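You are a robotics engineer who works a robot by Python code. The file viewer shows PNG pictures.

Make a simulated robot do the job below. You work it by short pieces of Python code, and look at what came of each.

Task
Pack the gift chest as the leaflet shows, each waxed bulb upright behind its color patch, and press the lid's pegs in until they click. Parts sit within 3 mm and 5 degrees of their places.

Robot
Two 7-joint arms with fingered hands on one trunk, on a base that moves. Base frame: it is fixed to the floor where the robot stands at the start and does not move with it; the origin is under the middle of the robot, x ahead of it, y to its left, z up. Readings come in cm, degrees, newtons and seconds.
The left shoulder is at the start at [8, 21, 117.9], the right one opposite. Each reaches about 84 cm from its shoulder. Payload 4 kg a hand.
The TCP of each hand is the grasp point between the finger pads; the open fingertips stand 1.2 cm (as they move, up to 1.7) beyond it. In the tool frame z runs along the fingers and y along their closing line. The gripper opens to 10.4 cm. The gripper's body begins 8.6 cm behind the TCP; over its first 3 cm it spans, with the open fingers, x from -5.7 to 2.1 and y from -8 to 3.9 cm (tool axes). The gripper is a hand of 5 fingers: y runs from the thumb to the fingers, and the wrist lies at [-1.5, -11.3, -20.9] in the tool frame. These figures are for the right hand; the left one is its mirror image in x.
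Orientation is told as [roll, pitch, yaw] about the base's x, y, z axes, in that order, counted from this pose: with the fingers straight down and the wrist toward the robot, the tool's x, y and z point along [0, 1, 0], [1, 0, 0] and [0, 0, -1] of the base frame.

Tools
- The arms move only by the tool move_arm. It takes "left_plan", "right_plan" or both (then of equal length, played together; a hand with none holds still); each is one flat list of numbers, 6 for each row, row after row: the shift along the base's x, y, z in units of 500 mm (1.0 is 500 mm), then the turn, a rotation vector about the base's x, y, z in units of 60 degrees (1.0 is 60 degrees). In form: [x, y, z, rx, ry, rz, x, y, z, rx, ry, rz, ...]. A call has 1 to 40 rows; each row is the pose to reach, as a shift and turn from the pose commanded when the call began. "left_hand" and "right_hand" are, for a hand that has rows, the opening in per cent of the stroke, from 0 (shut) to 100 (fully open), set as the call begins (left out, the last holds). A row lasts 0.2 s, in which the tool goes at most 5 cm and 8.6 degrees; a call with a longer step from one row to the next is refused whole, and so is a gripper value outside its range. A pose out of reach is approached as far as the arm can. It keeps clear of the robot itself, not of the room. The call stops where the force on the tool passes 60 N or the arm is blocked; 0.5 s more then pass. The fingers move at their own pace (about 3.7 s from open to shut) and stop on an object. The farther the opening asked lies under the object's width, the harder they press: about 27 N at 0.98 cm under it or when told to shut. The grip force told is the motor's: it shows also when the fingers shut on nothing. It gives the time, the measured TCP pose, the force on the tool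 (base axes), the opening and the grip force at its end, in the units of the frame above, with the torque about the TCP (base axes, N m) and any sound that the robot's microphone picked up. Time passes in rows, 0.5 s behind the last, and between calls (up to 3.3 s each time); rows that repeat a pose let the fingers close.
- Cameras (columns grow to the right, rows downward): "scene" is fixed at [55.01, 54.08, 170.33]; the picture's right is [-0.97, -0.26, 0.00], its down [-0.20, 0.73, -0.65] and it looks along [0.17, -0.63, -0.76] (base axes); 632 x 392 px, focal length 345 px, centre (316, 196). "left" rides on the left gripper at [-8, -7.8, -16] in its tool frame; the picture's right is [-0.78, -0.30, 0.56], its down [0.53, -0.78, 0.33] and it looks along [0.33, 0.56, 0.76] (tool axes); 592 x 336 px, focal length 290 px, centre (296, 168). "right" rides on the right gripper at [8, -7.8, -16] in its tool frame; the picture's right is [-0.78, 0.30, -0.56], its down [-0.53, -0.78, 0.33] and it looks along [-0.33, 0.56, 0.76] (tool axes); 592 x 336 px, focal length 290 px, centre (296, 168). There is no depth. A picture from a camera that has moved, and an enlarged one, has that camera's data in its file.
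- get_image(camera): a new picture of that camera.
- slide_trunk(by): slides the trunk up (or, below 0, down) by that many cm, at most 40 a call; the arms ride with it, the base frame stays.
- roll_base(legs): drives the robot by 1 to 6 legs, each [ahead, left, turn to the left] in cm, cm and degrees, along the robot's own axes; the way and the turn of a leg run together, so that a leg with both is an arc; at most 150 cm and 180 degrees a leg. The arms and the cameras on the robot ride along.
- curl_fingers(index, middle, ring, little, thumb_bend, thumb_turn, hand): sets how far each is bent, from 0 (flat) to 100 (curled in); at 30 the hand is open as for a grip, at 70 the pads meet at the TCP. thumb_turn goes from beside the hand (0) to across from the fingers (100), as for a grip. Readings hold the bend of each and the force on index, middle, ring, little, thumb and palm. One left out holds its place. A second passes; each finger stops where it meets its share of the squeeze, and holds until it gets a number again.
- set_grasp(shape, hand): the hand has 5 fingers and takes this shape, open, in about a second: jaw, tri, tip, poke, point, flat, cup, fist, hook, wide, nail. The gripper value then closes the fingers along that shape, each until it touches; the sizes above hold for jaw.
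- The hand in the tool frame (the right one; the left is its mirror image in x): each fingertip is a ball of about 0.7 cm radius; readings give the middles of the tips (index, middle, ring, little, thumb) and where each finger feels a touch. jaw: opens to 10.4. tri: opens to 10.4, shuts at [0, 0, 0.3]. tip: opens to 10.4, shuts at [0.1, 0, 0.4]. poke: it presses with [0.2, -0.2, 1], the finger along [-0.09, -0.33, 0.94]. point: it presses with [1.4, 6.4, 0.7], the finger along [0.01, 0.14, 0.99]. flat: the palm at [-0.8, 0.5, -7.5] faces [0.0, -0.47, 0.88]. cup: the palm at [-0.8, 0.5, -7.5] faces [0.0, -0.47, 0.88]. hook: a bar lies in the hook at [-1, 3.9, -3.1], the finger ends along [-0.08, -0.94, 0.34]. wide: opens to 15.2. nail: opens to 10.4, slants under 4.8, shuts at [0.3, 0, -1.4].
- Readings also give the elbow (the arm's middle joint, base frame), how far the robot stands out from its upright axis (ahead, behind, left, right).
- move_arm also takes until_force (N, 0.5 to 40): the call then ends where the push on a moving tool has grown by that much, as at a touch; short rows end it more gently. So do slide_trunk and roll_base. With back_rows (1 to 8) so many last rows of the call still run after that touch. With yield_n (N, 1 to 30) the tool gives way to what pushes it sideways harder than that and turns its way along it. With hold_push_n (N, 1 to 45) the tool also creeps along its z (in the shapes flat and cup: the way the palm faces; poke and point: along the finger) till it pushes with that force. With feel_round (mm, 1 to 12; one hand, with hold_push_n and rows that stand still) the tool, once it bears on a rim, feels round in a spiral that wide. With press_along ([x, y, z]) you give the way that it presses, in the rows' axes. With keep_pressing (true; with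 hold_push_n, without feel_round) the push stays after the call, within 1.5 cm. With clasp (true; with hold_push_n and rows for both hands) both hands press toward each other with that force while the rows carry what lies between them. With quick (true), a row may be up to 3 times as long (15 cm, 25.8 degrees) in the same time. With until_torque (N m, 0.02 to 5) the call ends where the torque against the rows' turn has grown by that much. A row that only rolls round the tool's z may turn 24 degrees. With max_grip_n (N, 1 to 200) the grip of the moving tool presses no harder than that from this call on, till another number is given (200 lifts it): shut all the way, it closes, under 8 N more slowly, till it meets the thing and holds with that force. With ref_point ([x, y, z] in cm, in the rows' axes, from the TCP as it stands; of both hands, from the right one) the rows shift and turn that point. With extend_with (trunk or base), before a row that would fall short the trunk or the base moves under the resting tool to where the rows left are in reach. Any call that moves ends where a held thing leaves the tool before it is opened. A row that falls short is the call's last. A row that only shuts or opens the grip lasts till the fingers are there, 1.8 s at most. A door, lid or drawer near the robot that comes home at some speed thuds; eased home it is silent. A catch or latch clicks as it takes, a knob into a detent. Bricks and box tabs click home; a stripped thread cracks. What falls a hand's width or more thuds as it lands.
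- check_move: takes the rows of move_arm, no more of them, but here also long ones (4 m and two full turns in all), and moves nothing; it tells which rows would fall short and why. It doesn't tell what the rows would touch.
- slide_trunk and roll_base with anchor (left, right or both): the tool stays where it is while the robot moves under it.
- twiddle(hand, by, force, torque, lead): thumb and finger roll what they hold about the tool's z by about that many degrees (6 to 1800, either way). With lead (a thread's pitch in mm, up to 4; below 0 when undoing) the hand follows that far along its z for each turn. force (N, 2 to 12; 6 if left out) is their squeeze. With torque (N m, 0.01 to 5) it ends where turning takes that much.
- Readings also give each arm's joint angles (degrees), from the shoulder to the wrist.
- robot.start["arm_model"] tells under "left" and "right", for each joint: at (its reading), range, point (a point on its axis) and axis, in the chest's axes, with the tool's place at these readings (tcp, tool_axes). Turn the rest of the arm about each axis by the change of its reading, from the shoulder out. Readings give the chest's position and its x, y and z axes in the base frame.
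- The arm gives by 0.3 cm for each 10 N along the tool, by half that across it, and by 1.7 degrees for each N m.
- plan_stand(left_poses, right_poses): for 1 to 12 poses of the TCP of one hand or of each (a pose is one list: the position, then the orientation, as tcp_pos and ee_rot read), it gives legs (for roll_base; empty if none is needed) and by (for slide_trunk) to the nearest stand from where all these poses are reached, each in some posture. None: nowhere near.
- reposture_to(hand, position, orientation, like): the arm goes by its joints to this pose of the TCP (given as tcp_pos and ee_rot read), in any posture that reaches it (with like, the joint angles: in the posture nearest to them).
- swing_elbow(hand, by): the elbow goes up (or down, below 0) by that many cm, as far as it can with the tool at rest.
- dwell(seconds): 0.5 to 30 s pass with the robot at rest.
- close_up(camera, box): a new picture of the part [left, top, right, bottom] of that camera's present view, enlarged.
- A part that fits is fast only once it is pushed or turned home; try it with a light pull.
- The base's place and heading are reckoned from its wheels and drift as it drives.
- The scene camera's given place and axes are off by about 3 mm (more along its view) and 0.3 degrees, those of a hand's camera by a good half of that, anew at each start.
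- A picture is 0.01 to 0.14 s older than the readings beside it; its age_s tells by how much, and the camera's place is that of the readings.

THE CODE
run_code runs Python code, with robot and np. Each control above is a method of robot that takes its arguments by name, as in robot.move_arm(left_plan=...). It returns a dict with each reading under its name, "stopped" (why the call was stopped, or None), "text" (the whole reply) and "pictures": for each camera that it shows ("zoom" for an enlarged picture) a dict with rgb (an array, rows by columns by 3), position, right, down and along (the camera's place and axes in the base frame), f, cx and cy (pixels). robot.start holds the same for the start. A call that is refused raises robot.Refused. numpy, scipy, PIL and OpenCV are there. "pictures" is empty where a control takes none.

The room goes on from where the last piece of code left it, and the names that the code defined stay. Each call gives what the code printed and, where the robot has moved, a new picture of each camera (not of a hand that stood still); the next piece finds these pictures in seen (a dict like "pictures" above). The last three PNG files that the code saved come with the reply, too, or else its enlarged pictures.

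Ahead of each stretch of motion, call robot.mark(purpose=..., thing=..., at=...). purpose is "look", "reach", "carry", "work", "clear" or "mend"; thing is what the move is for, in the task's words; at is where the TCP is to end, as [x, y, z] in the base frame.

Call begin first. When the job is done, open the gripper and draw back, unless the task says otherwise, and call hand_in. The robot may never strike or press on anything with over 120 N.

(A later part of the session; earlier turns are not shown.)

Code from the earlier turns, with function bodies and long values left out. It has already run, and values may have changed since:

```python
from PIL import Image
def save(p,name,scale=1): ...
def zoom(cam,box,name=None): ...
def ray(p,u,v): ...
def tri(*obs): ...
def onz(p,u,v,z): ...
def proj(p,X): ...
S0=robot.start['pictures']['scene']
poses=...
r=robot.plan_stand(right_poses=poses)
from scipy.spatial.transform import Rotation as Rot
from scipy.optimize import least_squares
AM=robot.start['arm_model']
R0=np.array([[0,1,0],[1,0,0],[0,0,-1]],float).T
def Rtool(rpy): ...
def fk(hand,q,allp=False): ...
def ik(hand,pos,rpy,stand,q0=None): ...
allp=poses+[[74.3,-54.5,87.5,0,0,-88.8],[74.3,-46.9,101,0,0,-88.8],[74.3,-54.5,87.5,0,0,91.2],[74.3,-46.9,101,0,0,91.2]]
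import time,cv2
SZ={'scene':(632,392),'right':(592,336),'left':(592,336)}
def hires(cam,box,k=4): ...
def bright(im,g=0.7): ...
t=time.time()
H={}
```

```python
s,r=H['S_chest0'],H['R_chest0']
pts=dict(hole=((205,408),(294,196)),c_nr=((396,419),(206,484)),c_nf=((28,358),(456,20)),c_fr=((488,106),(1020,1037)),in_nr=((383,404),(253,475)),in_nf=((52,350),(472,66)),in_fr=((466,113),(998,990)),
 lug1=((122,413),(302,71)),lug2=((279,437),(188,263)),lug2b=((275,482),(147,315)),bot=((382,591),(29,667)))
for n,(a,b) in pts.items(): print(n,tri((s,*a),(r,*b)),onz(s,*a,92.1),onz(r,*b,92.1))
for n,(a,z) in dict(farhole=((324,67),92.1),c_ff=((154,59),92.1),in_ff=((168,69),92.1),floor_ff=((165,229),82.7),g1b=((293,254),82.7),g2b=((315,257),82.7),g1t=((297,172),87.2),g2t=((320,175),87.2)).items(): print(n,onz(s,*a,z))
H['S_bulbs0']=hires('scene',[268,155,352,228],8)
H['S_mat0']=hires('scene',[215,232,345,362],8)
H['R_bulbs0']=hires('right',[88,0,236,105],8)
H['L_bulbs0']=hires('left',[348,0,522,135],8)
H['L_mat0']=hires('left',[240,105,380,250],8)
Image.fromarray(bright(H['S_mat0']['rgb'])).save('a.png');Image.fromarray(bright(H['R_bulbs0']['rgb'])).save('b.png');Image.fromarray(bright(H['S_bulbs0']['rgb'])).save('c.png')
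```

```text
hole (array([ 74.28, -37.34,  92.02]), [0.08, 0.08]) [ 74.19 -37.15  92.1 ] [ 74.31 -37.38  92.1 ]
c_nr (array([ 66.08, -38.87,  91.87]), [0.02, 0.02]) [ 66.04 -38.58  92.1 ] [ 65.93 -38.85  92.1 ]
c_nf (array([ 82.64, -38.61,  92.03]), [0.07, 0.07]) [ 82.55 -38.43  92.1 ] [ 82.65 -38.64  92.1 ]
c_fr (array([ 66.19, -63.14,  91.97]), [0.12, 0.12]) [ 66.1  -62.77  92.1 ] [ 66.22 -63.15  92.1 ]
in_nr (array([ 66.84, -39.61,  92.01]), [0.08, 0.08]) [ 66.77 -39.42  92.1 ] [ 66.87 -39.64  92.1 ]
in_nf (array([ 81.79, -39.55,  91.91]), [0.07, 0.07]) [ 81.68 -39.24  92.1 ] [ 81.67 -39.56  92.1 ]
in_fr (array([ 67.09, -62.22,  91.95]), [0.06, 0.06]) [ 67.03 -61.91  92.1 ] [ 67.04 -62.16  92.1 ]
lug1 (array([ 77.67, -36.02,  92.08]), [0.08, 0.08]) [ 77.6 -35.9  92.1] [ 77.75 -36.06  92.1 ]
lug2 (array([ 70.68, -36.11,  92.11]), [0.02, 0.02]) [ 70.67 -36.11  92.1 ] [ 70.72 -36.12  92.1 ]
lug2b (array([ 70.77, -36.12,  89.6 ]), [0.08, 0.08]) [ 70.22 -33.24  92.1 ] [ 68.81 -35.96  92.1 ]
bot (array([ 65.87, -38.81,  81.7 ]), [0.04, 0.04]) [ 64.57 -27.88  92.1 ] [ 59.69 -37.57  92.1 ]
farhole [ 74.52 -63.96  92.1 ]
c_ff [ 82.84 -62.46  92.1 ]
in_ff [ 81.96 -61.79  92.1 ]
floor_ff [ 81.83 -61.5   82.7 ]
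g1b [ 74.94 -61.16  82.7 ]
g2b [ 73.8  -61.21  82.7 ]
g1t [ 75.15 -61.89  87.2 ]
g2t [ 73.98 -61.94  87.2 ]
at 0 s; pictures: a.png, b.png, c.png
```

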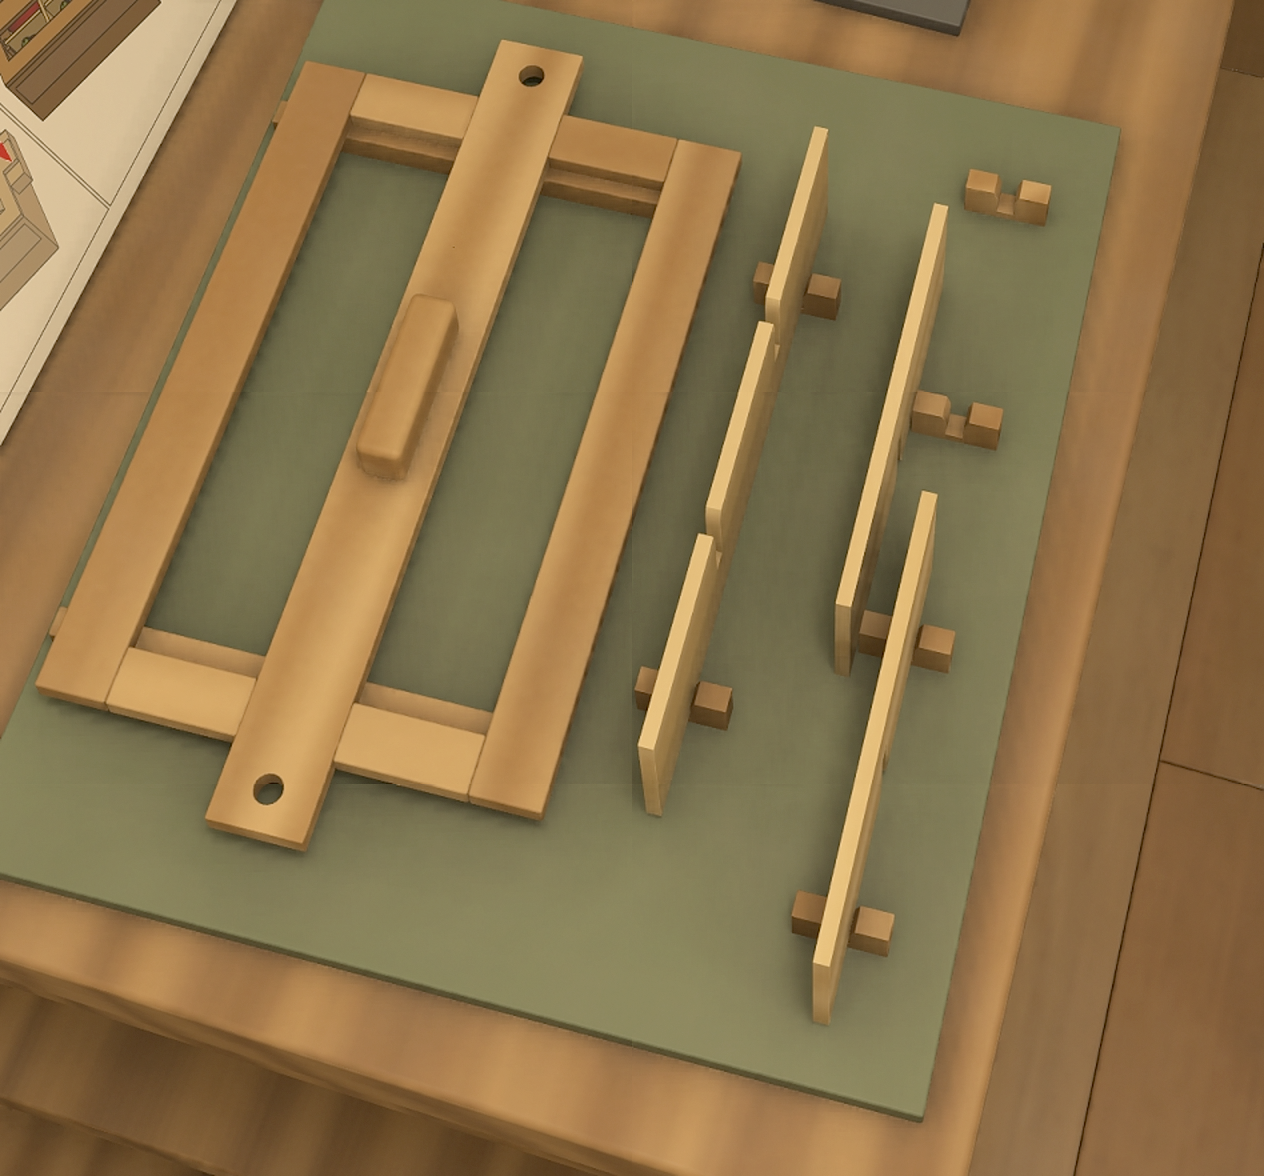

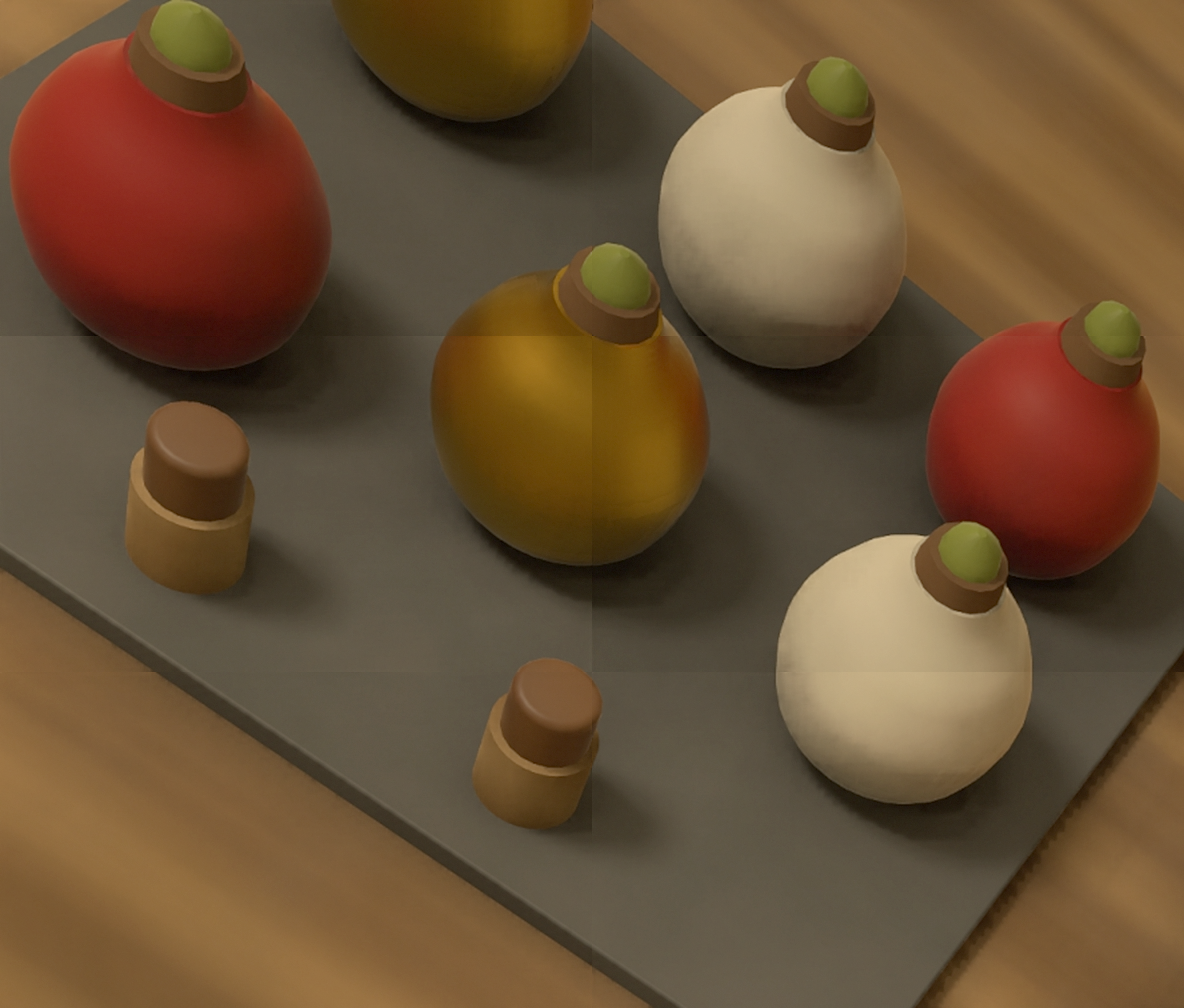

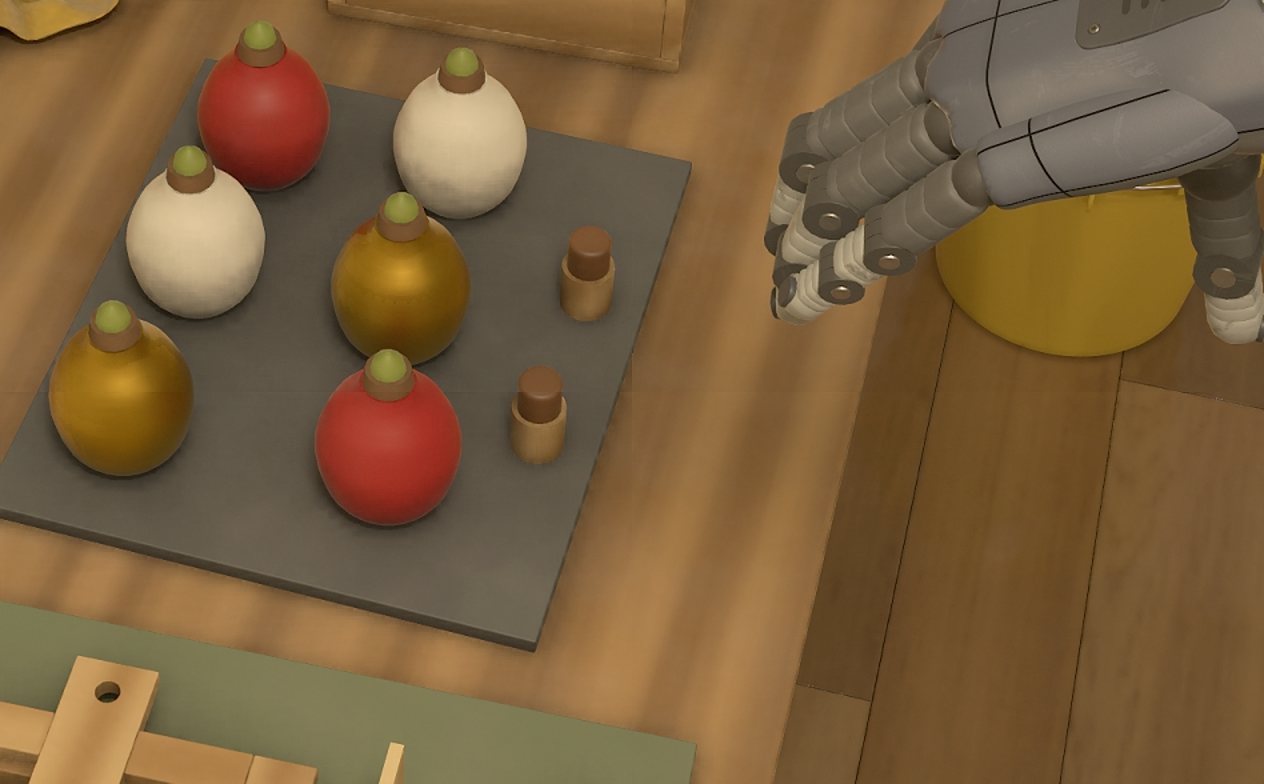

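```python
def rep(r,keys=('t','stopped','right_tcp_pos','right_ee_rot','right_ft_force','right_moment','right_finger_gap','right_finger_force','right_finger forces','right_fingertips','right_joint angles')):
    global last
    last=r
    for k in keys: print(k,r.get(k))
    known=set(robot.start.keys())
    for k in r:
        if k not in known: print('*',k,r[k])
robot.mark(purpose='reach',thing='long divider',at=[67.7,15,87.5])
r=robot.slide_trunk(by=10);print(r['stopped'])
r=robot.roll_base(legs=[[23,-2,0]]);print(r['text']);last=r
```

```text
None
t: 4.4
left_tcp_pos: [74.54, -3.19, 122.92]
left_ee_rot: [0.1, 0.2, -0.2]
left_ft_force: [0.7, -0.4, 0.7]
left_moment: [0.01, 0.01, -0.02]
left_finger_gap: 10.34
left_finger_force: 0.0
left_shape: jaw
left_bend: [30.0, 30.0, 30.0, 30.0, 30.0, 97.0]
left_finger forces: [0.1, 0.0, 0.0, 0.1, 0.0, 0.0]
left_fingertips: [[-0.6, 5.83, 0.28], [1.14, 5.89, 0.45], [2.81, 6.03, 0.0], [4.26, 5.72, -1.9], [-0.04, -5.88, 0.21]]
left_joint angles: [-46.4, 71.7, 18.0, 87.2, -42.4, -115.5, 2.4]
left_elbow: [50.38, -1.66, 116.66]
right_tcp_pos: [66.57, -42.59, 126.57]
right_ee_rot: [0.1, 0.3, -0.2]
right_ft_force: [-0.2, 1.0, 0.2]
right_moment: [-0.03, -0.01, 0.02]
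right_finger_gap: 10.35
right_finger_force: 0.0
right_shape: jaw
right_bend: [30.0, 30.0, 30.0, 30.0, 30.0, 97.0]
right_finger forces: [0.0, 0.0, 0.0, 0.0, 0.1, 0.0]
right_fingertips: [[0.57, 5.83, 0.28], [-1.04, 5.9, 0.44], [-2.81, 5.95, 0.04], [-4.31, 5.69, -1.93], [-0.02, -5.88, 0.2]]
right_joint angles: [66.5, 80.5, -28.6, 96.0, 68.9, -115.4, 9.7]
right_elbow: [42.01, -50.55, 121.26]
trunk travel left (down, up): [-65.5, 18.5]
robot x, y, heading: [23.67, -2.02, -0.4]
stands out: [58.7, 27.0, 29.9, 55.0]
chest position: [23.74, -2.16, 128.02]
chest axes: [[1.0, -0.0031, -0.003], [0.0031, 1.0, 0.0018], [0.003, -0.0018, 1.0]]
at 4 s; pictures: scene, right, left
```

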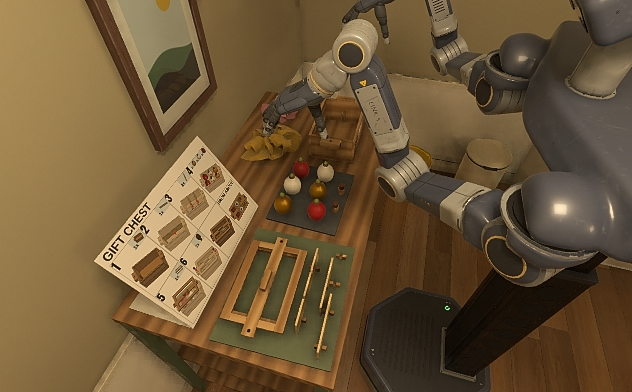

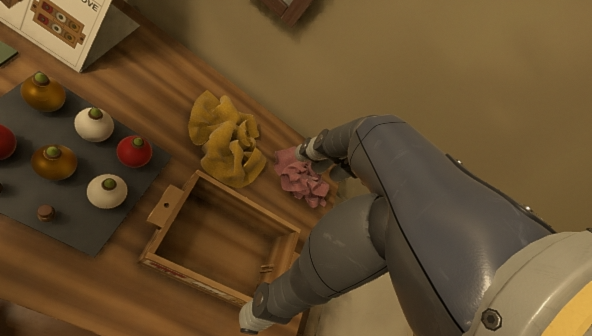

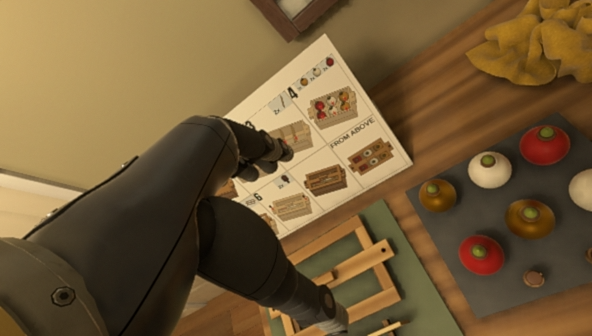

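```python
print({k:v for k,v in seen['scene'].items() if k!='rgb'})
H['R_chest1']=hires('right',[135,160,335,310],6)
H['R_bulbs1']=hires('right',[0,65,190,230],6)
H['L_bulbs1']=hires('left',[300,112,592,336],4)
Image.fromarray(bright(H['R_chest1']['rgb'])).save('a.png');Image.fromarray(bright(H['R_bulbs1']['rgb'])).save('b.png');Image.fromarray(bright(H['L_bulbs1']['rgb'])).save('c.png')
print([(k,H[k]['rgb'].shape,H[k]['f'],H[k]['cx'],H[k]['cy']) for k in ('R_chest1','R_bulbs1','L_bulbs1')])
```

```text
{'position': array([ 55.01,  54.08, 170.33]), 'right': array([-0.9659, -0.2589,  0.    ]), 'down': array([-0.1957,  0.7301, -0.6548]), 'along': array([ 0.1695, -0.6325, -0.7558]), 'f': 345.2, 'cx': 316.0, 'cy': 196.0, 'age_s': 0.032}
[('R_chest1', (1008, 1776, 3), 1742.3, 968.0, 48.0), ('R_bulbs1', (1008, 1184, 3), 1742.3, 1776.0, 618.0), ('L_bulbs1', (1008, 1184, 3), 1161.6, 0.0, 336.0)]
at 4 s; pictures: a.png, b.png, c.png
```

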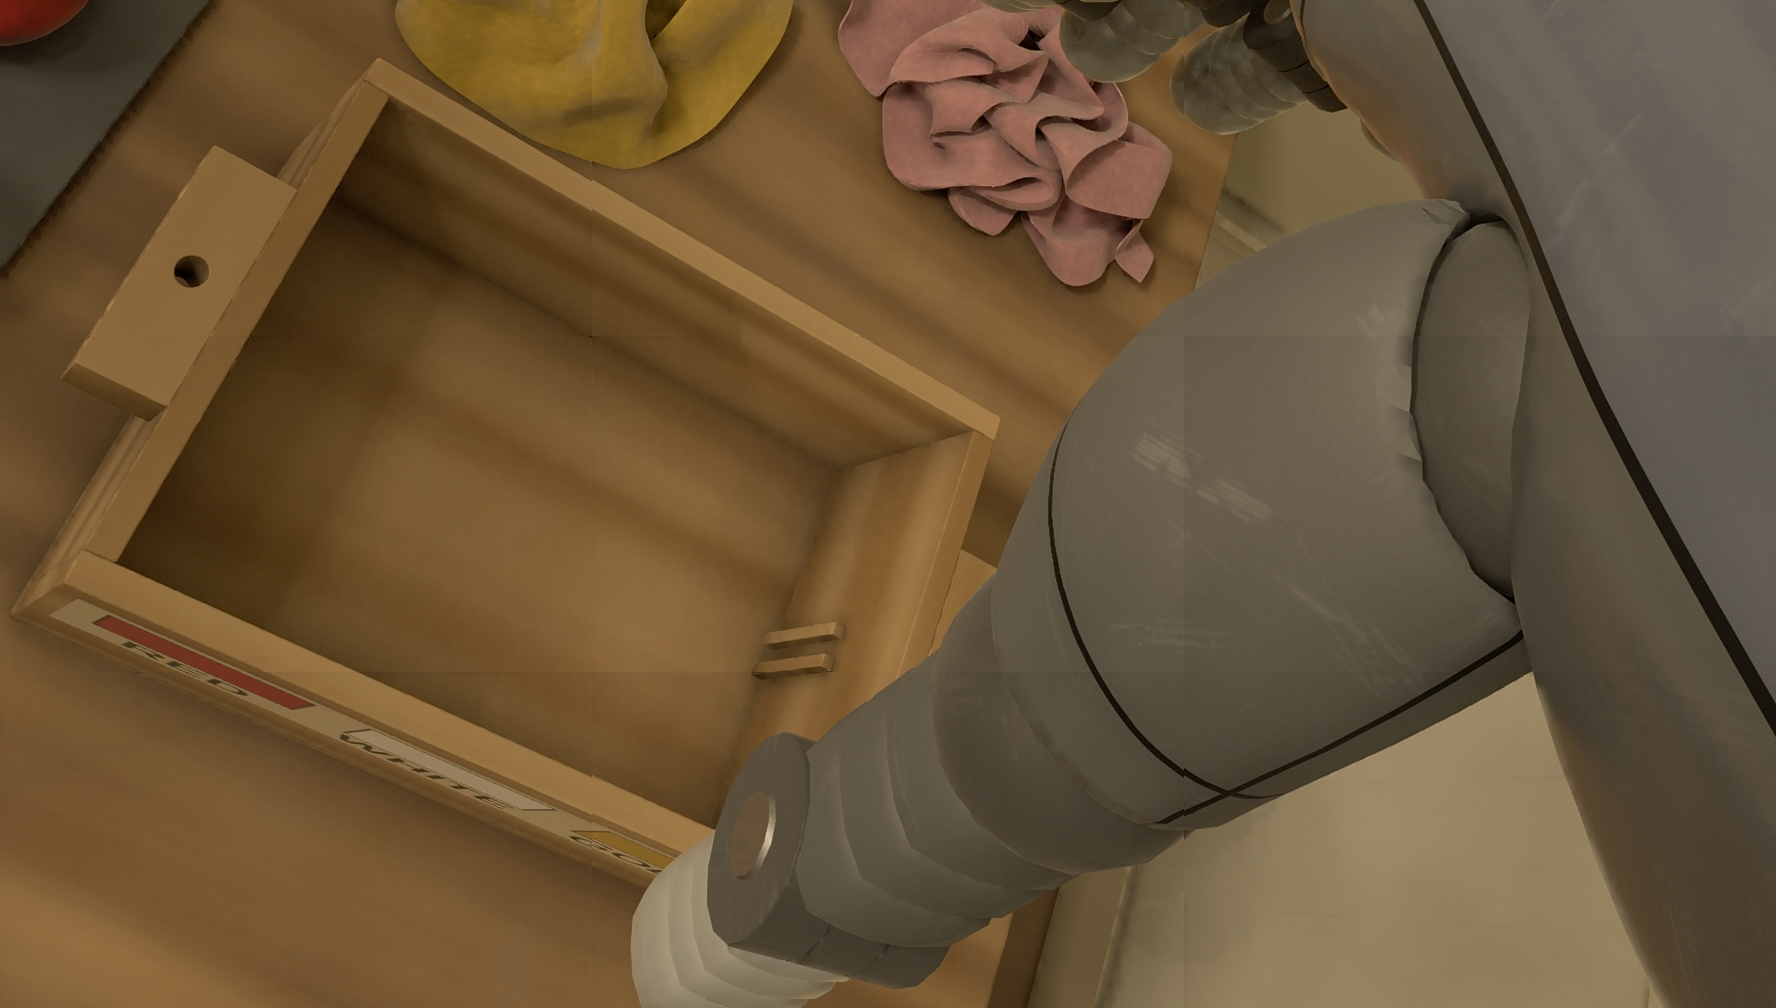

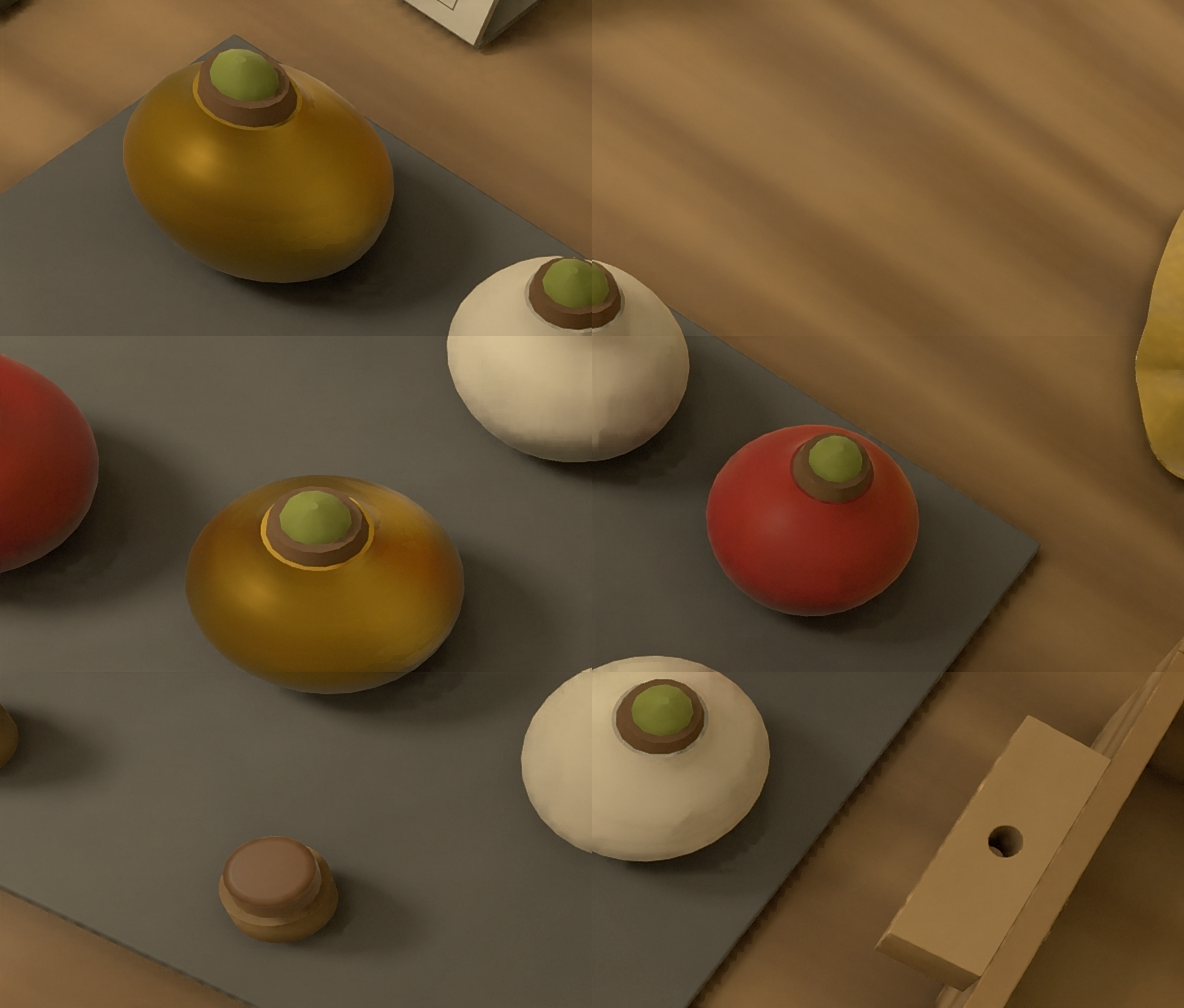

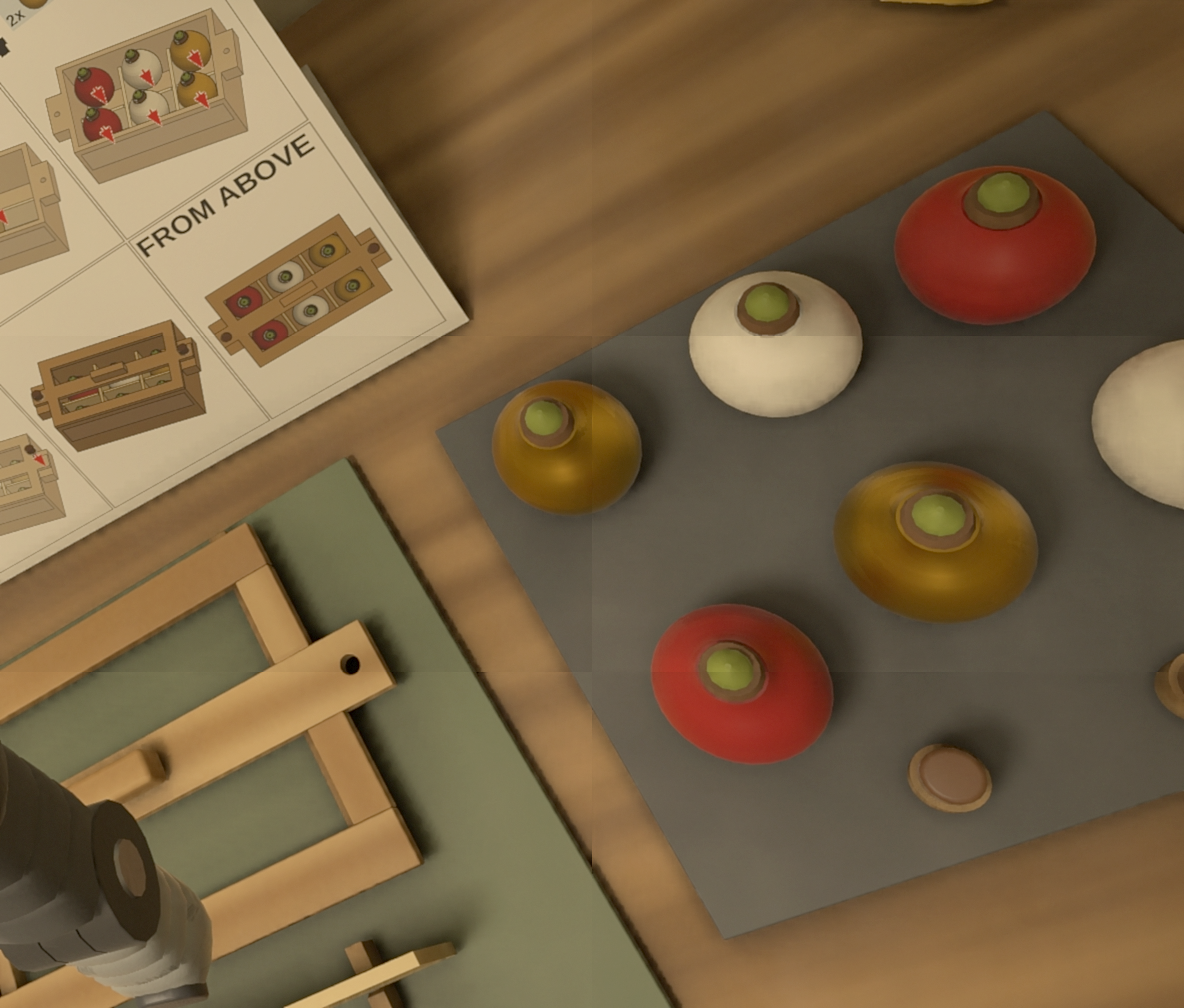

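```python
for k in ('R_chest1','R_bulbs1'):
    im=H[k]['rgb'];n=im.shape[1]//592
    H[k]['rgb']=np.concatenate([im[:,i*592:i*592+588] for i in range(n)],1)
OBS=[]
def add(pic,fix6=False,**pts):
    for n,(u,v) in pts.items():
        if fix6:u=u-4*(u//592)
        OBS[:]=[o for o in OBS if not(o[0]==pic and o[1]==n)]
        OBS.append((pic,n,u,v))
for k in ('S_chest0','R_chest0','S_bulbs0','S_mat0','R_bulbs0','L_bulbs0','L_mat0'): H[k]['old']=True
add('S_chest0',**{n:a for n,(a,b) in pts.items()},c_ff=(154,59),in_ff=(168,69),floor_ff=(165,229))
add('R_chest0',**{n:b for n,(a,b) in pts.items()})
add('R_chest1',True,hole=(191.5,271),c_nf=(379,58),in_nf=(389,97),c_ff=(1000,418),in_ff=(974,430),in_nr=(117,563),c_nr=(63,582),lug1=(215,146),lug2=(74,361),floor_ff=(838,468))
add('R_bulbs1',True,hole=(1005.5,841),gold2=(239,62),white2=(577,272),red2=(838,449),gold1=(314,509),white1=(663,704),peg2=(270,871),m_ff=(1039,543),m_nf=(235,35))
add('L_bulbs1',gold2=(541,413),white2=(766,295),red2=(1004,184),gold1=(938,512),red1=(728,666),peg1=(953,776),m_ff=(1046,111),m_nf=(437,432),m_nr=(726,938),lh1=(350,664.5),le1=(359,620),le2=(395,684),lc1=(247,522),lc2=(422,862))
add('S_bulbs0',gold2=(113,303),white2=(189,148),red2=(260,23),gold1=(401,195),white1=(462,50),red1=(388,353),peg1=(541,381),peg2=(591,240),m_ff=(207,59),m_nr=(536,644),lh1=(107.5,691.5),le1=(78,656),le2=(158,672))
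add('R_bulbs0',white2=(844,61),red2=(1120,304),gold1=(619,252),white1=(978,531),red1=(190,8),peg1=(196,437),peg2=(557,692))
add('S_mat0',lc1=(307,62),lc2=(741,152))
def cmat(p): return np.array([p['right'],p['down'],p['along']],float).T
def corr(p,C,nu=None):
    c=C[p['cam']];Rc=cmat(p);o=np.array(p['position'],float)
    o=o+Rc@c[:3];Rc=Rc@Rot.from_rotvec(np.radians(c[3:])).as_matrix()
    if nu is not None:
        o=o+nu[:3];Rc=Rot.from_rotvec(np.radians(nu[3:])).as_matrix()@Rc
    if p.get('old') or p['cam']=='scene':
        d=C['drift'];Rd=Rot.from_euler('z',d[2],degrees=True).as_matrix();c0=np.array([24,-2,0.])
        o=Rd@(o-c0)+c0+np.array([d[0],d[1],0]);Rc=Rd@Rc
    q=dict(p);q.update(position=o,right=Rc[:,0],down=Rc[:,1],along=Rc[:,2]);return q
def pkey(p): return (p['cam'],)+tuple(np.round(p['position'],2))
def BA(verbose=True):
    global CAL,LM,NU
    names=sorted({o[1] for o in OBS if len({pkey(H[q[0]]) for q in OBS if q[1]==o[1]})>1})
    ob=[o for o in OBS if o[1] in names]
    X0=[tri(*[(H[o[0]],o[2],o[3]) for o in ob if o[1]==n])[0] for n in names]
    keys=sorted({pkey(H[o[0]]) for o in ob if H[o[0]]['cam']!='scene'})
    pics=sorted({o[0] for o in ob})
    idx={k:np.array([names.index(o[1]) for o in ob if o[0]==k]) for k in pics};uv={k:np.array([o[2:] for o in ob if o[0]==k],float) for k in pics}
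    nk=len(keys)
    def un(x): return dict(scene=x[:6],right=x[6:12],left=x[12:18],drift=x[18:21]),dict(zip(keys,x[21:21+6*nk].reshape(-1,6))),x[21+6*nk:].reshape(-1,3)
    sg=np.r_[.25,.25,.4,.25,.25,.25,[.15]*6,[.15]*6,.5,.5,.5,np.tile([.03,.03,.03,.06,.06,.06],nk)]
    def f(x):
        C,N,X=un(x);res=[x[:21+6*nk]/sg]
        for k in pics:
            p=corr(H[k],C,N.get(pkey(H[k])));res.append(((proj(p,X[idx[k]])-uv[k])/1.5).ravel())
        return np.concatenate(res)
    s=least_squares(f,np.r_[np.zeros(21+6*nk),np.ravel(X0)],loss='soft_l1',f_scale=2)
    CAL,NU,X=un(s.x);LM=dict(zip(names,X))
    sd=np.sqrt(np.diag(np.linalg.inv(s.jac.T@s.jac)));SC,_,SX=un(sd)
    for k in CAL: print(k,np.round(CAL[k],2),'+-',np.round(SC[k],2))
    if verbose:
        for k in NU: print(k[0],np.array(k[1:]),np.round(NU[k],2))
        for i,n in enumerate(names): print(n,np.round(X[i],2),np.round(SX[i],2))
    for k in pics:
        e=np.linalg.norm(proj(cc(H[k]),X[idx[k]])-uv[k],axis=1)
        print(k,'rms',round(float(np.sqrt((e**2).mean())),1),[(names[i],round(float(a),1)) for i,a in zip(idx[k],e) if a>4])
def cc(p): return corr(p,CAL,NU.get(pkey(p)))
BA()
```

```text
scene [ 0.17 -0.09 -0.15  0.03  0.04 -0.04] +- [0.23 0.22 0.32 0.12 0.13 0.14]
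right [-0.02 -0.11 -0.05 -0.07 -0.1  -0.07] +- [0.13 0.14 0.12 0.12 0.12 0.11]
left [ 0.11 -0.01  0.05  0.03  0.08  0.09] +- [0.14 0.13 0.12 0.13 0.13 0.12]
drift [ 0.33  0.16 -0.09] +- [0.14 0.14 0.12]
left [ 66.67 -11.28 139.02] [ 0.   -0.   -0.   -0.    0.01 -0.02]
right [ 35.37 -32.61 132.76] [ 0.    0.   -0.02 -0.03  0.03 -0.02]
right [ 58.9  -34.7  142.72] [-0.    0.    0.02  0.03 -0.01  0.02]
bot [ 65.85 -38.58  82.08] [0.17 0.19 0.33]
c_ff [ 82.85 -62.55  92.25] [0.21 0.31 0.36]
c_fr [ 66.13 -62.68  92.43] [0.19 0.32 0.35]
c_nf [ 82.6  -38.41  92.28] [0.17 0.18 0.28]
c_nr [ 65.92 -38.56  92.35] [0.15 0.17 0.27]
floor_ff [ 81.91 -61.57  82.91] [0.21 0.32 0.41]
gold1 [ 74.04 -19.32  91.05] [0.15 0.15 0.26]
gold2 [ 83.26 -10.9   91.13] [0.17 0.16 0.27]
hole [ 74.27 -37.14  92.32] [0.15 0.17 0.27]
in_ff [ 81.9  -61.64  92.41] [0.2  0.3  0.36]
in_fr [ 67.01 -61.75  92.38] [0.19 0.31 0.34]
in_nf [ 81.72 -39.3   92.2 ] [0.17 0.19 0.28]
in_nr [ 66.81 -39.39  92.39] [0.15 0.17 0.27]
lc1 [87.93  3.54 84.56] [0.19 0.2  0.3 ]
lc2 [71.26  3.14 84.59] [0.16 0.19 0.29]
le1 [81.21  0.78 84.61] [0.17 0.19 0.29]
le2 [78.08  0.67 84.58] [0.17 0.19 0.29]
lh1 [79.61  2.06 84.73] [0.17 0.19 0.29]
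lug1 [ 77.66 -35.83  92.35] [0.16 0.17 0.27]
lug2 [ 70.7  -35.88  92.38] [0.15 0.17 0.27]
lug2b [ 70.76 -35.93  89.93] [0.16 0.17 0.29]
m_ff [ 86.94 -33.22  82.65] [0.19 0.19 0.33]
m_nf [87.88 -6.44 82.74] [0.23 0.2  0.43]
m_nr [65.08 -5.62 82.45] [0.16 0.18 0.3 ]
peg1 [ 67.2  -15.11  86.58] [0.15 0.16 0.27]
peg2 [ 66.89 -23.07  86.61] [0.15 0.16 0.28]
red1 [ 72.44 -11.25  91.08] [0.15 0.16 0.25]
red2 [ 82.37 -27.46  91.1 ] [0.16 0.16 0.27]
white1 [ 73.7  -28.09  91.08] [0.15 0.16 0.27]
white2 [ 83.03 -19.68  91.07] [0.17 0.16 0.27]
L_bulbs1 rms 0.8 []
R_bulbs0 rms 1.3 []
R_bulbs1 rms 1.5 []
R_chest0 rms 1.1 []
R_chest1 rms 1.7 []
S_bulbs0 rms 0.8 []
S_chest0 rms 1.4 []
S_mat0 rms 0.7 []
at 4 s; pictures: none, as the robot has not moved
```

```python
sm=cc(H['S_mat0'])
for n,(u,v,z) in dict(Lf=(821,128.5,88.7),Ln=(645.5,747,88.7),Lnb=(653,813,83),s1f=(940.5,205,88.4),s1n=(843.5,603.5,88.4),s1nb=(843,673,82.7),s2f=(929.5,492.5,88.7),s2n=(821.5,964,88.7),s2nb=(821,1021,83)).items(): print(n,onz(sm,u,v,z))
CMD={h:(np.array(last[h+'_tcp_pos']),Rot.from_euler('xyz',last[h+'_ee_rot'],degrees=True)) for h in('left','right')}
def E(rpy): return rpy if isinstance(rpy,Rot) else Rot.from_euler('xyz',rpy,degrees=True)
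def path(hand,wps,v=4.0,w=7.0,rad=4.0,n=None,ease=True):
    p0,r0=CMD[hand]
    P=[np.zeros(6)]
    for pos,rpy in wps:
        rv=P[-1][3:] if rpy is None else np.degrees((E(rpy)*r0.inv()).as_rotvec())
        P.append(np.r_[np.array(pos,float)-p0,rv])
    P=np.array(P);dist=lambda d:np.maximum(np.linalg.norm(d[...,:3],axis=-1),np.linalg.norm(d[...,3:],axis=-1)*v/w)
    Q=[P[0]]
    for i in range(1,len(P)-1):
        a,b=P[i-1]-P[i],P[i+1]-P[i];la,lb=dist(a),dist(b)
        A=P[i]+a*min(rad/la,.5);B=P[i]+b*min(rad/lb,.5)
        for t in np.linspace(0,1,12):Q.append((1-t)**2*A+2*t*(1-t)*P[i]+t*t*B)
    Q.append(P[-1]);Q=np.array(Q);s=np.r_[0,np.cumsum(dist(np.diff(Q,axis=0))+1e-9)]
    def prof(n):
        i=np.arange(n);return np.minimum(1,np.minimum(i+1,n-i)/3) if ease else np.ones(n)
    if n is None:
        n=1
        while prof(n).sum()*v<s[-1]:n+=1
    u=np.cumsum(prof(n));u=u/u[-1]*s[-1]
    return np.stack([np.interp(u,s,Q[:,k]) for k in range(6)],1)
def flat(rows): return (np.array(rows)/np.array([50,50,50,60,60,60])).ravel().tolist()
def commit(hand,rows,r):
    p0,r0=CMD[hand];rn=Rot.from_rotvec(np.radians(rows[-1][3:]))*r0
    CMD[hand]=(p0+rows[-1][:3],rn)
    if r['stopped']: CMD[hand]=(np.array(r[hand+'_tcp_pos']),rn if np.linalg.norm(rows[-1][3:])<0.3 else E(r[hand+'_ee_rot']))
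def go(wps,grip=None,hold=0,v=4.0,w=7.0,rad=4.0,ease=True,n=None,quiet=False,**kw):
    global last
    rows=path('right',wps,v,w,rad,n,ease) if wps else np.zeros((1,6))
    rows=np.vstack([rows]+[rows[-1:]]*hold)
    if grip is not None:kw['right_hand']=grip
    r=robot.move_arm(right_plan=flat(rows),**kw);commit('right',rows,r);last=r
    if not quiet: rep(r);print('cmd',np.round(CMD['right'][0],2),np.round(CMD['right'][1].as_euler('xyz',degrees=True),2))
    return r
rl=path('left',[([70,30,116],[0,0,20]),([54,52,102],[0,0,45])],rad=15)
rr=path('right',[([67,-5,110],[0,0,1]),([67.7,15.2,96],[0,0,1.2])],rad=12)
print(len(rl),len(rr))
n=max(len(rl),len(rr))+2
rl=np.vstack([rl]+[rl[-1:]]*(n-len(rl)));rr=np.vstack([np.zeros((n-len(rr),6)),rr])
print(robot.check_move(left_plan=flat(rl),right_plan=flat(rr))['text'])
```

```text
Lf [68.08  3.95 88.7 ]
Ln [67.65 26.01 88.7 ]
Lnb [67.68 25.95 83.  ]
s1f [63.42  5.67 88.4 ]
s1n [63.11 20.12 88.4 ]
s1nb [63.09 20.01 82.7 ]
s2f [61.37 16.05 88.7 ]
s2n [61.07 30.57 88.7 ]
s2nb [61.08 30.48 83.  ]
19 19
right hand would fall short: row 20, 21 (row 20: the arm would meet the other arm; short by 1.3 cm and 0.0 degrees; the last pose is in reach with the trunk moved by 10.0 cm; with extend_with the robot looks for a place from which the rows are in reach)
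left fingertips at the last pose, as now bent (base frame): [[58.3, 55.8, 101.9], [57.2, 57.1, 101.8], [56.1, 58.3, 102.2], [54.8, 59.2, 104.1], [49.6, 47.9, 102.0]]
right fingertips at the last pose, as now bent (base frame): [[73.3, 15.9, 95.9], [73.5, 14.2, 95.8], [73.5, 12.5, 96.2], [73.3, 11.0, 98.1], [61.6, 15.1, 96.0]]
at 4 s; pictures: scene
```

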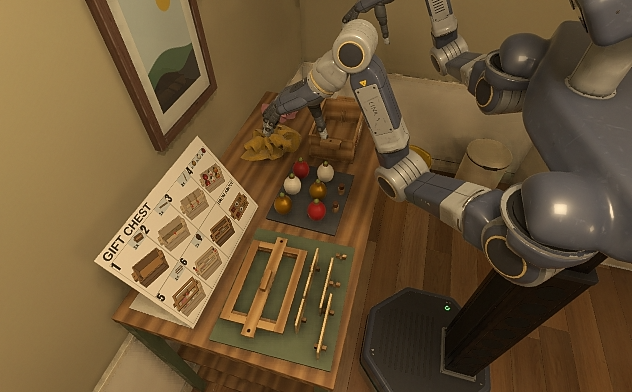

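```python
for park,yaw in [([46,58,88],50),([42,55,80],45),([40,60,88],70),([45,50,85],10)]:
    rl=path('left',[([66,36,112],[0,0,yaw/2]),(park,[0,0,yaw])],rad=20)
    rr=path('right',[([67,-5,110],[0,0,1]),([67.7,15.2,96],[0,0,1.2]),([61.2,23.5,102],[0,0,1.2]),([61.2,23.5,87.5],[0,0,1.2])],rad=3)
    n=max(len(rl),len(rr))+3
    rl=np.vstack([rl]+[rl[-1:]]*(n-len(rl)));rr=np.vstack([np.zeros((n-len(rr),6)),rr])
    print(park,yaw,n,robot.check_move(left_plan=flat(rl),right_plan=flat(rr))['text'].split('\n')[:-2])
    q,e,m=ik('left',park,[0,0,yaw],(23.1,-2.1,0,128));print(np.round(q),e,m,np.round(fk('left',q,True)[2][3]+[23.7,-2.1,128]))
```

```text
[46, 58, 88] 50 28 ['right hand would fall short: row 23, 24, 25, 26, 27, 28 (row 23: the arm would meet the other arm; short by 1.5 cm and 0.0 degrees; another posture of the arm reaches the last pose; with extend_with the robot looks for a place from which the rows are in reach)']
[ 42.  14.  44.  96.  12. -77. -37.] 0.002630050115295147 38.345631629076536 [37. 22. 99.]
[42, 55, 80] 45 28 ['right hand would fall short: row 24, 25, 26, 27, 28 (row 24: the arm would meet the other arm; short by 1.3 cm and 0.0 degrees; another posture of the arm reaches the last pose; with extend_with the robot looks for a place from which the rows are in reach)']
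[ 39.   3.  51.  90.  25. -66. -50.] 0.0008125516523327911 48.77557920062809 [33. 18. 98.]
[40, 60, 88] 70 28 ['right hand would fall short: row 24, 25, 26, 27, 28 (row 24: the arm would meet the other arm; short by 2.1 cm and 0.0 degrees; another posture of the arm reaches the last pose; with extend_with the robot looks for a place from which the rows are in reach)']
[ 40.  14.  52.  98.   3. -72. -24.] 0.001028681076143122 42.59619262971965 [37. 22. 99.]
[45, 50, 85] 10 28 ['right hand would fall short: row 24, 25, 26, 27, 28 (row 24: the arm would meet the other arm; short by 2.2 cm and 0.0 degrees; another posture of the arm reaches the last pose; with extend_with the robot looks for a place from which the rows are in reach)']
[-29. -31.  89.  95.  60. -69. -52.] 0.001568047207519382 34.827077359524 [ 17.  25. 102.]
at 4 s; pictures: scene
```

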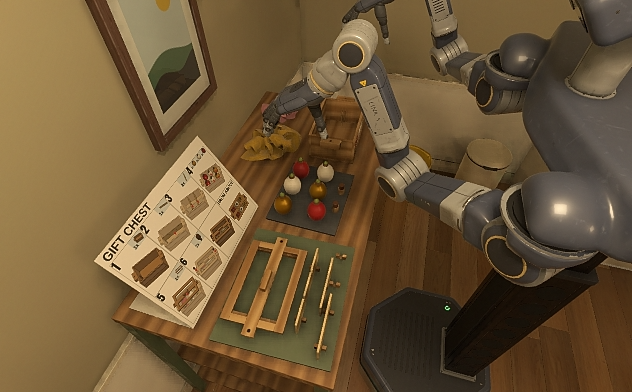

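```python
CH=np.array(last['chest position'])
def ik_el(hand,pos,rpy,el,q0):
    rg=np.array(AM[hand]['range']);mid=rg.mean(1);hw=(rg[:,1]-rg[:,0])/2;Rt=Rtool(rpy)
    def f(q):
        a,b,P=fk(hand,q,True)
        return np.r_[a+CH-pos,20*Rot.from_matrix(b@Rt.T).as_rotvec(),0.3*((q-mid)/hw)**5,0.02*(P[3]+CH-el)]
    s=least_squares(f,np.clip(q0,rg[:,0]+1,rg[:,1]-1),bounds=(rg[:,0],rg[:,1]));return s.x
q0=np.array(last['left_joint angles'])
for park,rpy in [([50,58,97],[0,-20,30]),([45,65,97],[0,-10,45]),([48,62,97],[0,0,20])]:
    q=ik_el('left',np.array(park),rpy,np.array([25,38,106]),q0)
    print(park,np.round(q),np.round(fk('left',q,True)[2][3]+CH))
    print([list(np.round(fk('left',q0+(q-q0)*t)[0]+CH).astype(int).tolist()) for t in np.linspace(0,1,7)])
```

```text
[50, 58, 97] [ 83.  14.   3. 101.  45. -79. -50.] [32. 24. 98.]
[[74, -3, 123], [81, 11, 118], [82, 25, 113], [77, 38, 107], [70, 48, 102], [60, 55, 99], [50, 58, 97]]
[45, 65, 97] [ 88.  25.  -2.  92.  30. -80. -37.] [ 32.  30. 100.]
[[74, -3, 123], [81, 12, 119], [82, 27, 115], [78, 42, 110], [69, 54, 105], [57, 62, 101], [45, 65, 97]]
[48, 62, 97] [ 92.  35. -14.  84.  39. -94. -48.] [ 30.  35. 102.]
[[74, -3, 123], [81, 11, 120], [82, 26, 116], [78, 40, 111], [70, 51, 106], [59, 59, 101], [48, 62, 97]]
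at 4 s; pictures: none, as the robot has not moved
```

```python
robot.mark(purpose='clear',thing='left arm out of the way of the dividers',at=[48,62,97])
r=robot.reposture_to(hand='left',position=[48,62,97],orientation=[0,0,20],like=[float(a) for a in q])
print(r['stopped'],r['left_tcp_pos'],r['left_elbow'],r['left_joint angles'],r['right_tcp_pos'],r['chest position'])
CMD['left']=(np.array(r['left_tcp_pos']),E(r['left_ee_rot']))
W=[([67,-5,108],[0,0,1.1]),([67.85,15.2,95],[0,0,1.1])]
print(robot.check_move(right_plan=flat(path('right',W+[([67.85,15.2,87.3],[0,0,1.1])],rad=12)))['text'])
print(robot.check_move(right_plan=flat(path('right',W+[([61.2,23.5,102],[0,0,1.2]),([61.2,23.5,87.5],[0,0,1.2])],rad=3)))['text'])
```

```text
None [48.05, 62.04, 96.9] [30.53, 34.68, 102.33] [92.2, 35.2, -13.9, 83.4, 39.0, -94.5, -47.8] [66.43, -42.58, 126.66] [23.5, -1.97, 127.88]
every row is in reach
right fingertips at the last pose, as now bent (base frame): [[73.5, 15.9, 87.2], [73.6, 14.2, 87.1], [73.7, 12.5, 87.5], [73.5, 11.0, 89.4], [61.8, 15.1, 87.3]]
every row is in reach
right fingertips at the last pose, as now bent (base frame): [[66.8, 24.2, 87.4], [67.0, 22.5, 87.3], [67.0, 20.8, 87.7], [66.8, 19.3, 89.6], [55.1, 23.4, 87.5]]
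at 9 s; pictures: scene, left
```

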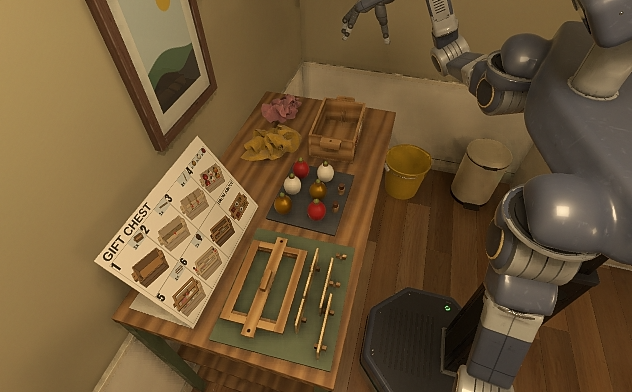

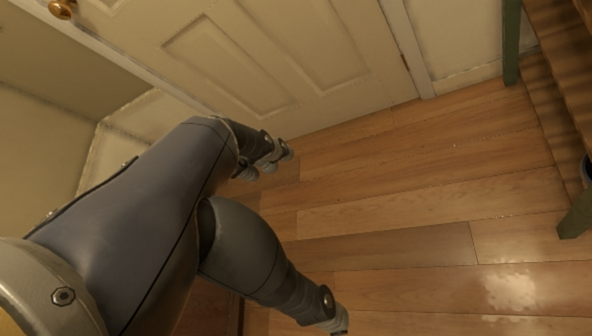

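```python
CMD['right']=(np.array([66.5,-42.58,126.62]),E([0.1,0.25,-0.2]))
print(r['right_ee_rot'])
robot.mark(purpose='reach',thing='long divider',at=[67.85,15.2,87.5])
r=go(W,grip=22,rad=12)
```

```text
[0.1, 0.2, -0.2]
t 13.8
stopped None
right_tcp_pos [67.89, 15.21, 94.98]
right_ee_rot [-0.2, -0.2, 1.2]
right_ft_force [-0.1, -0.2, -0.8]
right_moment [-0.04, 0.02, 0.02]
right_finger_gap 2.3
right_finger_force 0.1
right_finger forces [0.1, 0.0, 0.0, 0.0, 0.0, 0.0]
right_fingertips [[0.69, 1.97, 0.37], [-1.14, 1.82, 0.36], [-2.77, 1.91, -0.01], [-4.24, 2.07, -1.2], [0.15, -2.02, 0.35]]
right_joint angles [-17.3, 70.1, -88.8, 73.6, 33.3, -86.6, 92.7]
* right joints allow a turn about the tool's z of [80.0, -150.0]
cmd [67.85 15.2  95.  ] [0.  0.  1.1]
at 14 s; pictures: scene, right
```

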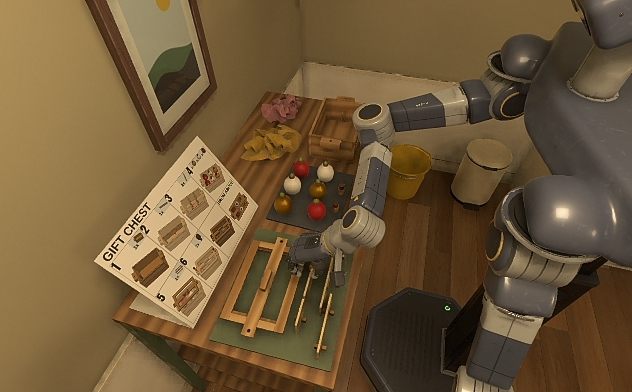

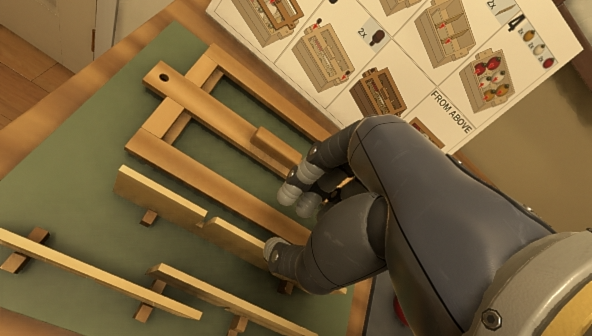

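```python
def show(p,name,g=0.7): Image.fromarray(bright(p['rgb'],g)).save(name)
H['R_div2']=hires('right',[0,0,444,336],4);show(H['R_div2'],'a.png')
H['S_h2']=hires('scene',[280,225,359,320],8);show(H['S_h2'],'b.png')
p=hires('right',[230,0,526,126],8);p['rgb']=cv2.resize(p['rgb'],None,fx=.7,fy=.7,interpolation=cv2.INTER_AREA);show(p,'c.png')
```

```text
at 14 s; pictures: a.png, b.png, c.png
```

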